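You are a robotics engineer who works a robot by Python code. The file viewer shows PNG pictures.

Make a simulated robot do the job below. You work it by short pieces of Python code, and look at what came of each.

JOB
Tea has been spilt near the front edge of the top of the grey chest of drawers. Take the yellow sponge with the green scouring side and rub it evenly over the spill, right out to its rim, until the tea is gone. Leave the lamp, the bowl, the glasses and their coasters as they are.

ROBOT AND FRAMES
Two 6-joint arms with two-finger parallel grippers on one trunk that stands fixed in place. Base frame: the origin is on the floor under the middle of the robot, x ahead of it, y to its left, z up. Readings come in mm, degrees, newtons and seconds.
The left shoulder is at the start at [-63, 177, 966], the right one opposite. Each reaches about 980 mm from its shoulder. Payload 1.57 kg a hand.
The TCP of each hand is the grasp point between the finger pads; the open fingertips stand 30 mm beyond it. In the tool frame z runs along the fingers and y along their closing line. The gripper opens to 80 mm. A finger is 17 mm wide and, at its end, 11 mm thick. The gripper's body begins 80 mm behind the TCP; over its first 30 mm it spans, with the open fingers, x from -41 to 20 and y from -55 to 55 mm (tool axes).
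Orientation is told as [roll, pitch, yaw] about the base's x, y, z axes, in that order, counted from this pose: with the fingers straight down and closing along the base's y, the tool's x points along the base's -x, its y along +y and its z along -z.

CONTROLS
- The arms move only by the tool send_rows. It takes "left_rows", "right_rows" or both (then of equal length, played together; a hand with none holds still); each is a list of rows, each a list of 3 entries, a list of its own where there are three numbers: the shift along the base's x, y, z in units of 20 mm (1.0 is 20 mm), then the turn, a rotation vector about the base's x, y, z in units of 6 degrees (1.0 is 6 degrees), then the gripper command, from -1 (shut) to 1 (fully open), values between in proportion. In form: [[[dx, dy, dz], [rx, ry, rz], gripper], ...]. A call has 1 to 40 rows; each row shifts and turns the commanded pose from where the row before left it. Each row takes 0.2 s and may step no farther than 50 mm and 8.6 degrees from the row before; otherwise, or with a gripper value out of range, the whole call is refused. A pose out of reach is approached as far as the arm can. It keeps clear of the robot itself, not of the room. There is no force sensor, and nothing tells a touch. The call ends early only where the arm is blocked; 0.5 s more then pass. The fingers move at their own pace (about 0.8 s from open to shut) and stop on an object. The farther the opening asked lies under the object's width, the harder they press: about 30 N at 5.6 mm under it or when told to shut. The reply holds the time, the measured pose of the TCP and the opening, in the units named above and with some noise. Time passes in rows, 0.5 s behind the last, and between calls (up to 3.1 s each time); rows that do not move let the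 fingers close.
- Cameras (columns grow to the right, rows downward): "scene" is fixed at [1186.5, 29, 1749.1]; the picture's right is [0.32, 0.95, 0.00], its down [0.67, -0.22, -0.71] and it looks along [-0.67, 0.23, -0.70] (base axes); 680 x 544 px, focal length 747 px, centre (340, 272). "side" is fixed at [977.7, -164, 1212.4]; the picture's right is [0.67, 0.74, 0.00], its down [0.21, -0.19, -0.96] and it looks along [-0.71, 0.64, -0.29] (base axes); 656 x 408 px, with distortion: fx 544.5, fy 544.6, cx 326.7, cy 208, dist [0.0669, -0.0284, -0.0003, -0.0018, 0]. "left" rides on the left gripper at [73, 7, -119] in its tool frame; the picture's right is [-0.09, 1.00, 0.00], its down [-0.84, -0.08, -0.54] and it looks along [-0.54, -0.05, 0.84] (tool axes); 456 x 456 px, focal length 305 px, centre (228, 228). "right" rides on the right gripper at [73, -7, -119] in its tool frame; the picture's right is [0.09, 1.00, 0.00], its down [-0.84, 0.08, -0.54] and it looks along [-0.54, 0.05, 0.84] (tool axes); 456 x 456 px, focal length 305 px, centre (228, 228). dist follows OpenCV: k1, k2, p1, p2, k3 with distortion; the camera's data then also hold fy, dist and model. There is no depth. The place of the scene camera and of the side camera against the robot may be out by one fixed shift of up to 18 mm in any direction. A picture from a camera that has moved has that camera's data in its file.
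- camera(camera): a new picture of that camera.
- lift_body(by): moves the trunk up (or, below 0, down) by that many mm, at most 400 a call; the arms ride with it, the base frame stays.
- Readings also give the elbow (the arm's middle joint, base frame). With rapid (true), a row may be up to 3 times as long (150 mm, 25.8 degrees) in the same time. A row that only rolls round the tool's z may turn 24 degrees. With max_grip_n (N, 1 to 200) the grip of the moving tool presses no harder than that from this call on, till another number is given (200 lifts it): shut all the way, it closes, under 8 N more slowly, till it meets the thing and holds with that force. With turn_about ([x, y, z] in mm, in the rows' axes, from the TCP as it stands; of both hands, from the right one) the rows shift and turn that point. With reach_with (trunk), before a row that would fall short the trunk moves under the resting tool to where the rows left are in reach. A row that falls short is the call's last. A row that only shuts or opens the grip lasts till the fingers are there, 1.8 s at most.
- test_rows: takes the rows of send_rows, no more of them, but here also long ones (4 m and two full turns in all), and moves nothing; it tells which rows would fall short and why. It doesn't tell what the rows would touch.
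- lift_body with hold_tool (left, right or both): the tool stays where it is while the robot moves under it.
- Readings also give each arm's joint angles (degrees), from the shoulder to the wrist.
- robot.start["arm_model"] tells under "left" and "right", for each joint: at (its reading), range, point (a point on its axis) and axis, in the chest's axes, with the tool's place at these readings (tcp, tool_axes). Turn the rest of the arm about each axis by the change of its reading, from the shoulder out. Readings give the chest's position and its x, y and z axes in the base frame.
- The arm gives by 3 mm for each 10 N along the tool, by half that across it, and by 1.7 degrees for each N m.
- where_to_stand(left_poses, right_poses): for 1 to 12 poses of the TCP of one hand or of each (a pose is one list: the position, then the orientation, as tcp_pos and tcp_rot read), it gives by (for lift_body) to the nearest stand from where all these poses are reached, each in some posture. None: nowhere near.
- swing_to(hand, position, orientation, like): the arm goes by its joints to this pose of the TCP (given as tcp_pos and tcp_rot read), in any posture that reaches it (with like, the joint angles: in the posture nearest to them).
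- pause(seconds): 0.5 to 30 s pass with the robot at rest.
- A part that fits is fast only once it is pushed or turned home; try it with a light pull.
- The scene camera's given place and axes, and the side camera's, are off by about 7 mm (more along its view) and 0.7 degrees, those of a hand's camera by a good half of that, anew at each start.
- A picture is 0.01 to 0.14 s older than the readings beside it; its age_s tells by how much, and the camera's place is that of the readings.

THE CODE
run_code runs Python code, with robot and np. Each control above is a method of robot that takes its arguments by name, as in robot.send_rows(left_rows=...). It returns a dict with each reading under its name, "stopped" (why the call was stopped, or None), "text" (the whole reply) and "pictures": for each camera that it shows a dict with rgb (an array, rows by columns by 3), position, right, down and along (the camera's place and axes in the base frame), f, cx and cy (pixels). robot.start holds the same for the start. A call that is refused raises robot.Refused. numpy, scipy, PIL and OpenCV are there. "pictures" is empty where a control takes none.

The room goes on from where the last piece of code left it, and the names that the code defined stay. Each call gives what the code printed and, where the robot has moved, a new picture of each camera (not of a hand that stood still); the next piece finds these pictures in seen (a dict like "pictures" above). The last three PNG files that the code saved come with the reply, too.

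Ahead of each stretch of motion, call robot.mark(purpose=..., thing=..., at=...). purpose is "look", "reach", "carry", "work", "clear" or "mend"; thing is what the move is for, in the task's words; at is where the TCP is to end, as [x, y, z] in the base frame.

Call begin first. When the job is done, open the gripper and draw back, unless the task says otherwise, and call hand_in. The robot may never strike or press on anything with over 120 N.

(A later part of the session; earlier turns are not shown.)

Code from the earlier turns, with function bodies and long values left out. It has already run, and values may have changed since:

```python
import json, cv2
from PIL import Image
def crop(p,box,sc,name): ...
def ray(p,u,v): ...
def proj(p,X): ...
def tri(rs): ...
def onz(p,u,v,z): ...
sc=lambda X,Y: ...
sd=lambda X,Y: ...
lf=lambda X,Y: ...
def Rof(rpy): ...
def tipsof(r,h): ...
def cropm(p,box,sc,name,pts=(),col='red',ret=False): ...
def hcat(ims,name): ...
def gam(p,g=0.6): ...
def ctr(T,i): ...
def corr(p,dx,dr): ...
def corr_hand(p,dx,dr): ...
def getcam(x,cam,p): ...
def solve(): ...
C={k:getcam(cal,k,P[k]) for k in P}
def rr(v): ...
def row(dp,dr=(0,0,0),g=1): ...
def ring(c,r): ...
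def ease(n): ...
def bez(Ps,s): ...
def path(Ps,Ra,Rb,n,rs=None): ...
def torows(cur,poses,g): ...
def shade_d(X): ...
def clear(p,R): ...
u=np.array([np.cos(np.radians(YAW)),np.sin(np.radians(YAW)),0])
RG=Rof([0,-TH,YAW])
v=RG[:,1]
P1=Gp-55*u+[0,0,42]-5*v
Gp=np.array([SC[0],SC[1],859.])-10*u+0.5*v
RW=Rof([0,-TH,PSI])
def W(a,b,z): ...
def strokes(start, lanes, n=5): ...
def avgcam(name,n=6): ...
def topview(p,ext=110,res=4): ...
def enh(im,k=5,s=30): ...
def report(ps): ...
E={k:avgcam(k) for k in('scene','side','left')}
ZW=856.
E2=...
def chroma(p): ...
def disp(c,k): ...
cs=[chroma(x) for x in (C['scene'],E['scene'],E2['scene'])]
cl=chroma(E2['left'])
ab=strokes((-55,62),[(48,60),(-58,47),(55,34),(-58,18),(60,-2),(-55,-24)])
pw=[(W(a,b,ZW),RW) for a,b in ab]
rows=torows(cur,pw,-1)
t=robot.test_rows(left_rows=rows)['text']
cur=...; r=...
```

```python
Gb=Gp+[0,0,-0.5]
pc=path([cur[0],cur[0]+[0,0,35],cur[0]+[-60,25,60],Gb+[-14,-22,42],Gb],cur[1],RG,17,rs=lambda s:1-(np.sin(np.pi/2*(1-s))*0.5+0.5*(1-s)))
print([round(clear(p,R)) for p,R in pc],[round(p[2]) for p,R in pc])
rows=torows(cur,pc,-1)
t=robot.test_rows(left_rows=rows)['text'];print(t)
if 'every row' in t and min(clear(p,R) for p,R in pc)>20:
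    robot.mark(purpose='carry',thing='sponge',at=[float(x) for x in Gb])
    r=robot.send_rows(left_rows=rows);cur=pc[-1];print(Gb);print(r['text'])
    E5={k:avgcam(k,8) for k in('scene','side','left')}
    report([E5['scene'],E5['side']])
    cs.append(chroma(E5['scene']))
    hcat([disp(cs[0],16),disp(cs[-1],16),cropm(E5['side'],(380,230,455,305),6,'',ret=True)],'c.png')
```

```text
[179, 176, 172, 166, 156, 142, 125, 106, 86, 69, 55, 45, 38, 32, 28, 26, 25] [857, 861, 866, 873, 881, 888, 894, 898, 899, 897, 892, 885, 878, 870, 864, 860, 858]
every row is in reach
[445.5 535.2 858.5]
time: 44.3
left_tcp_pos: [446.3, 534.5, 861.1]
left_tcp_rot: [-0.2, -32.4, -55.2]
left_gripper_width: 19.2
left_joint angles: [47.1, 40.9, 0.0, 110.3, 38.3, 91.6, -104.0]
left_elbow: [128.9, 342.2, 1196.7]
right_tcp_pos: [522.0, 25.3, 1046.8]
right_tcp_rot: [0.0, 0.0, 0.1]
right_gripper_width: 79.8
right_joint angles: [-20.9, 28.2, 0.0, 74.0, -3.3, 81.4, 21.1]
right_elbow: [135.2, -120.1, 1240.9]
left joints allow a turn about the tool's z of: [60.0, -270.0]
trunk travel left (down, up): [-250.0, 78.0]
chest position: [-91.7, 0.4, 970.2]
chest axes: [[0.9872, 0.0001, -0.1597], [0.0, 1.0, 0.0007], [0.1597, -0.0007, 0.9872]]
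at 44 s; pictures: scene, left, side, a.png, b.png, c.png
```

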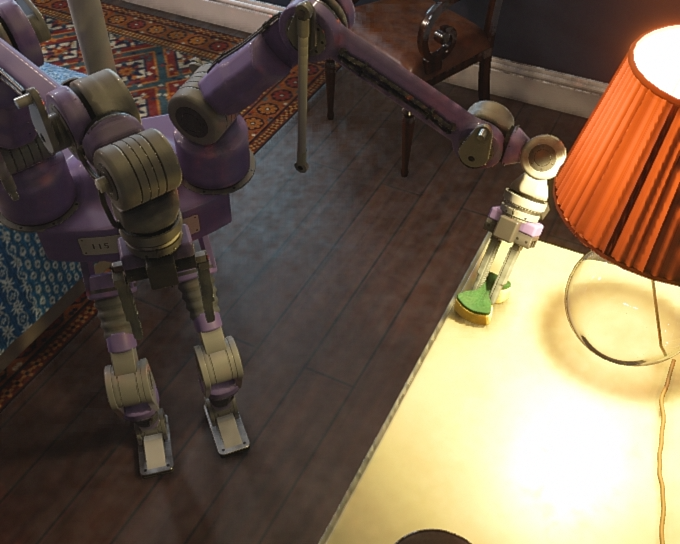

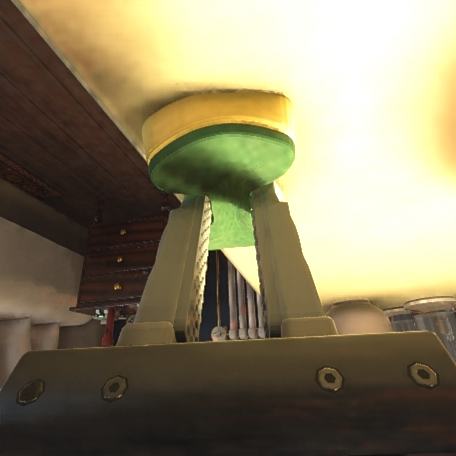

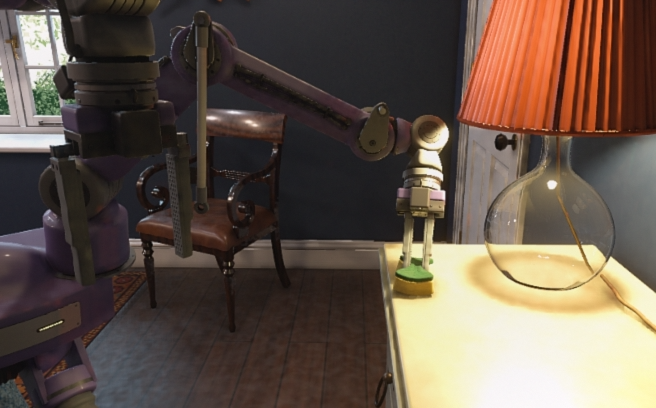

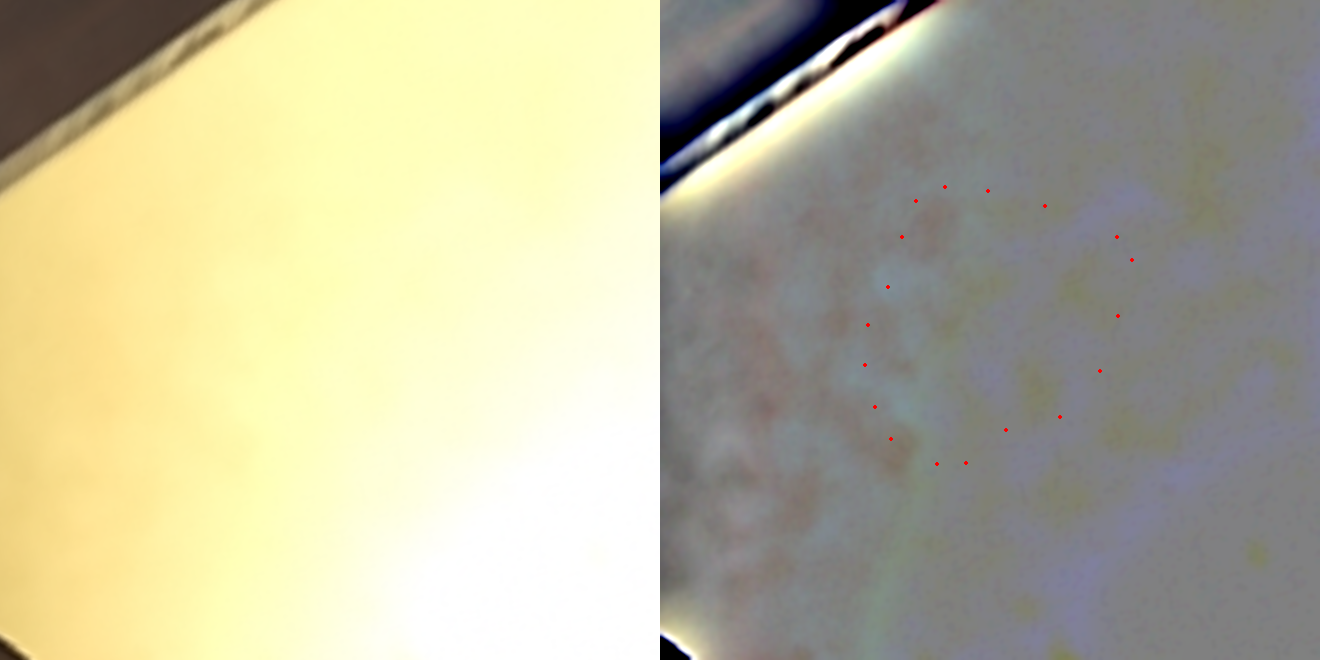

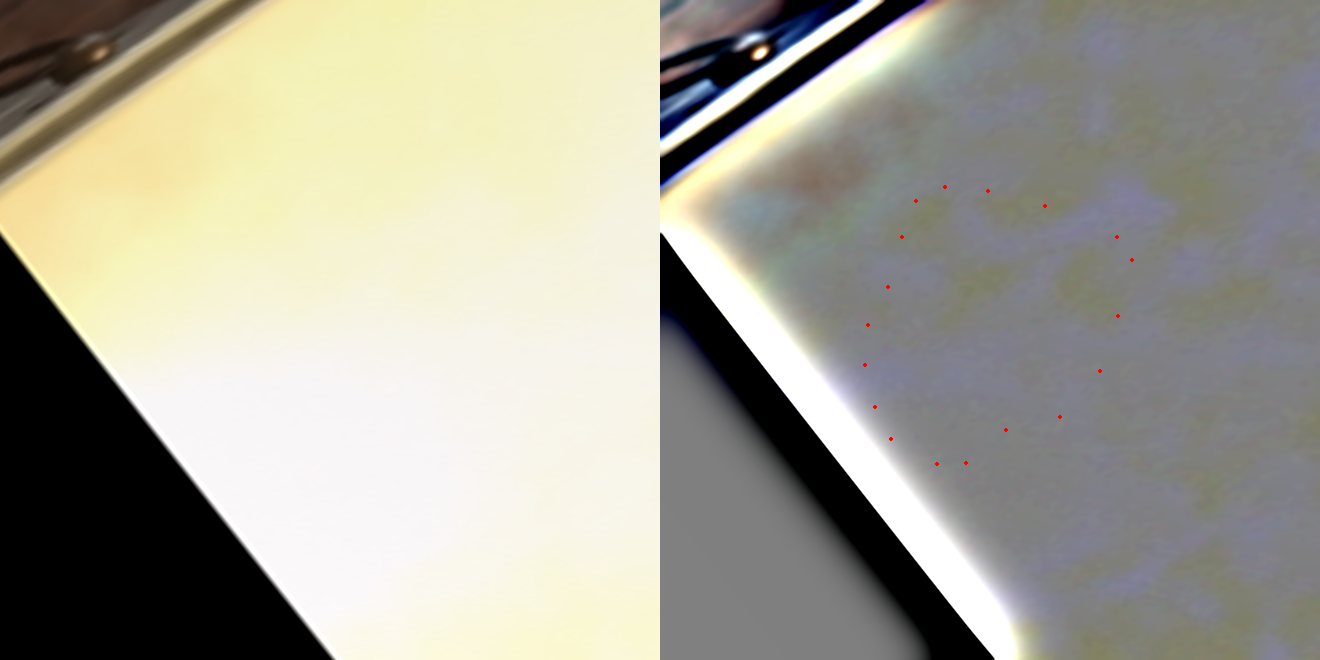

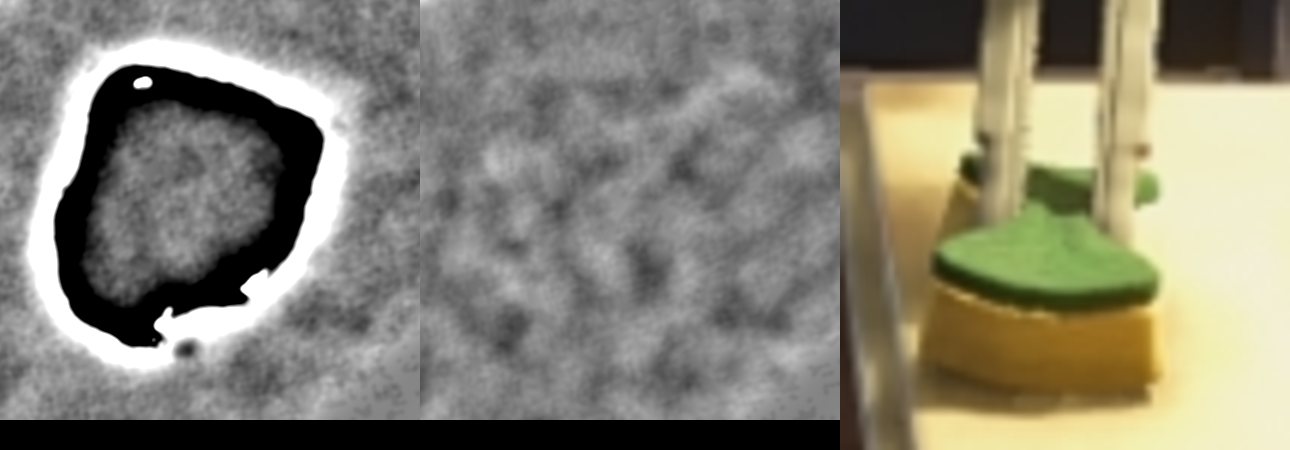

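```python
End=np.array([325,480,985.]); RE=Rof([0,-12,-25])
p1=path([cur[0],Gb-22*u+[0,0,26],P1],RG,RG,6)
pr=path([cur[0],Gb-25*u+[0,0,32],P1+[-5,5,12],P1+[-50,-25,45],End],RG,RE,13,rs=lambda s:np.clip((s-0.3)/0.7,0,1)**1.2)
for p,R in pr: print(p,round(clear(p,R)),round(float((p-Gb)@v),1))
rows=[row([0,0,0],g=1),row([0,0,0],g=1)]+torows(cur,pr,1)
t=robot.test_rows(left_rows=rows)['text'];print(t)
if 'every row' in t and min(clear(p,R) for p,R in pr)>18:
    robot.mark(purpose='clear',thing='sponge',at=[float(x) for x in End])
    r=robot.send_rows(left_rows=rows);cur=pr[-1];print(r['text'])
    F={k:avgcam(k,6) for k in('scene','side')}
    hcat([cropm(C['scene'],(380,180,680,544),2,'',ret=True),cropm(F['scene'],(380,180,680,544),2,'',ret=True)],'a.png')
    hcat([cropm(C['side'],(360,80,656,408),2,'',ret=True),cropm(F['side'],(360,80,656,408),2,'',ret=True)],'b.png')
```

```text
[444.7 536.4 860.3] 24 -0.0
[442.  540.  865.6] 22 -0.2
[437.2 545.7 873.8] 21 -0.9
[429.7 552.4 884. ] 23 -3.4
[419.1 558.  895.9] 30 -8.9
[405.5 560.  909.1] 44 -19.0
[389.6 556.2 923.3] 65 -34.2
[372.8 545.9 938.1] 68 -53.8
[356.9 530.3 952.5] 79 -75.9
[343.3 512.3 965.6] 96 -97.2
[333.2 495.8 976. ] 112 -115.0
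[327.  484.2 982.7] 123 -126.6
[325. 480. 985.] 128 -130.6
every row is in reach
time: 48.1
left_tcp_pos: [325.3, 480.5, 985.1]
left_tcp_rot: [0.3, -12.0, -25.0]
left_gripper_width: 79.6
left_joint angles: [46.6, 5.3, 0.0, 100.0, 18.2, 80.0, -73.7]
left_elbow: [12.0, 199.3, 1300.2]
right_tcp_pos: [522.4, 25.9, 1046.6]
right_tcp_rot: [0.0, 0.0, 0.1]
right_gripper_width: 79.8
right_joint angles: [-20.9, 28.2, 0.0, 73.9, -3.3, 81.4, 21.1]
right_elbow: [135.2, -120.1, 1240.9]
left joints allow a turn about the tool's z of: [90.0, -240.0]
trunk travel left (down, up): [-250.0, 78.0]
chest position: [-91.4, 1.0, 970.2]
chest axes: [[0.9871, 0.0, -0.1601], [0.0, 1.0, 0.0], [0.1601, 0.0, 0.9871]]
at 48 s; pictures: scene, left, side, a.png, b.png
```

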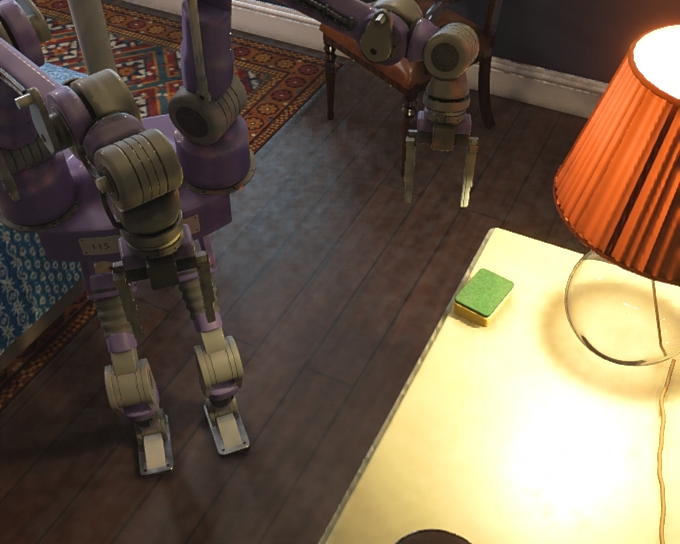

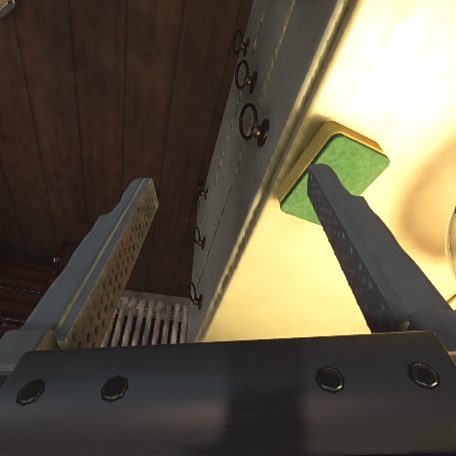

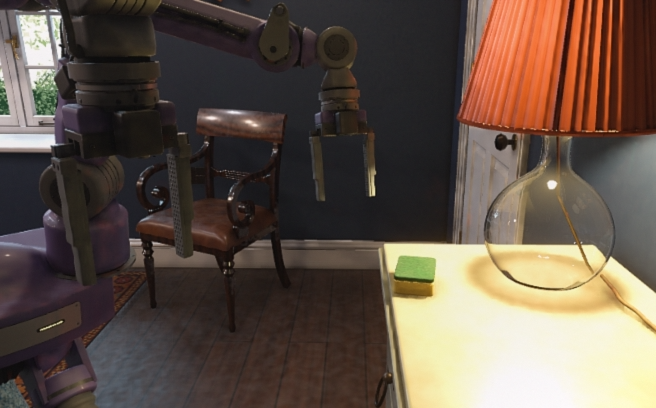

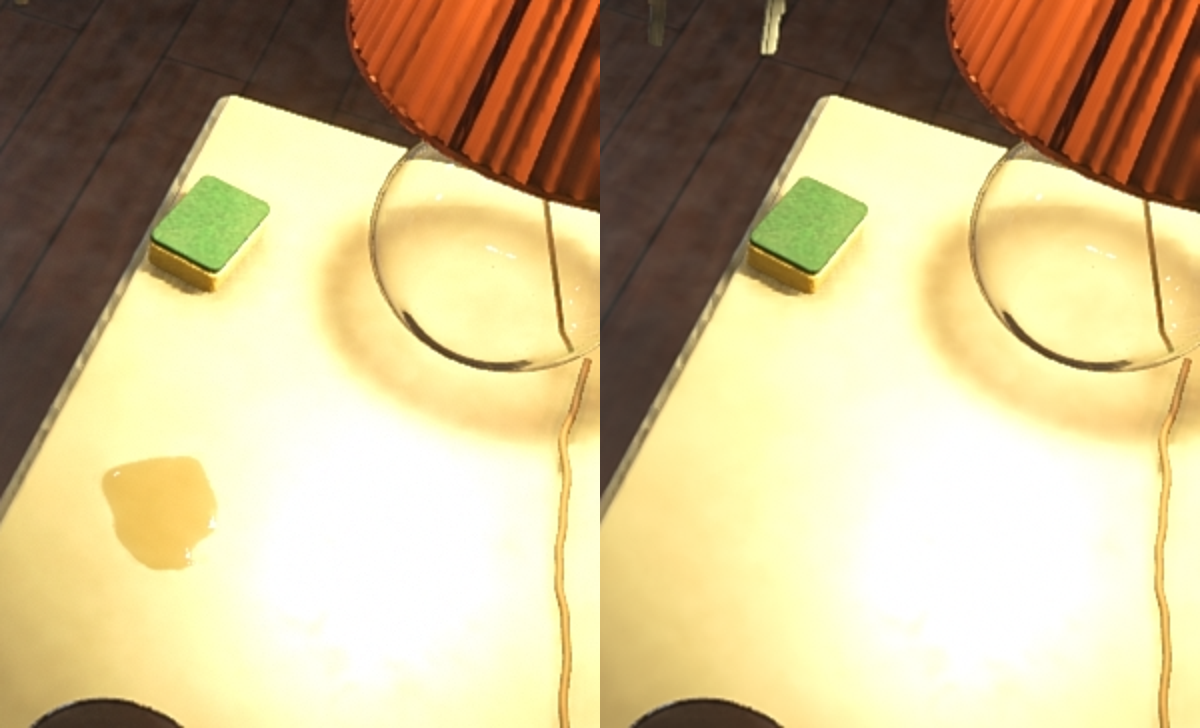

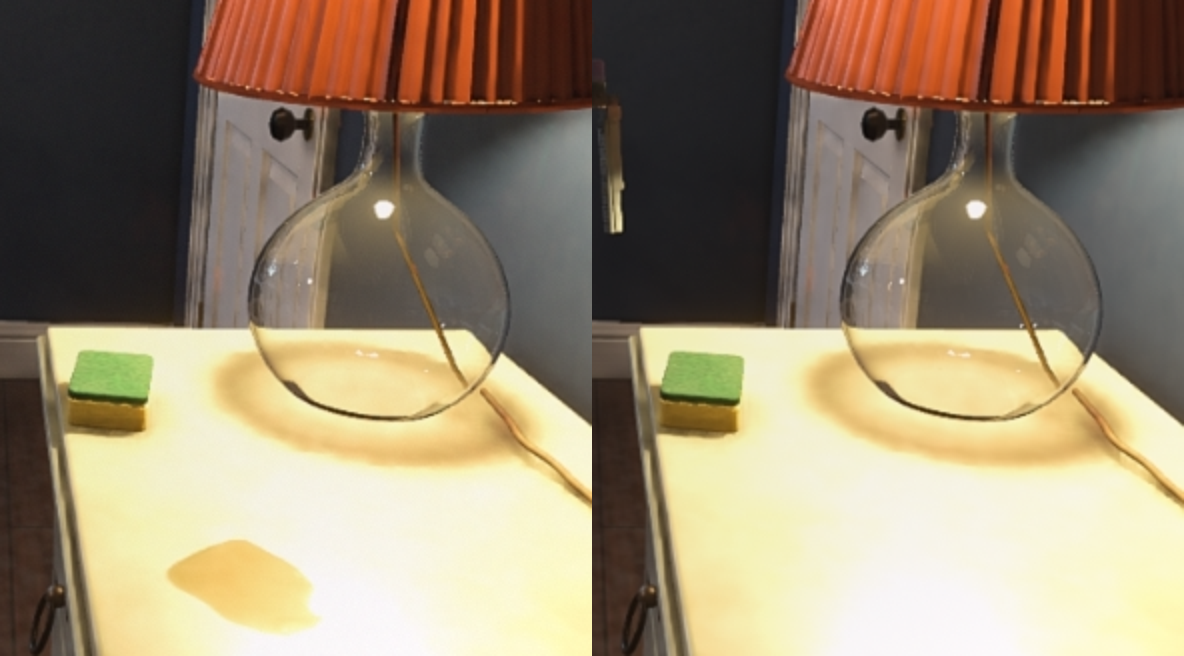

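Request:
hand_in()

```text
Handed in.
```

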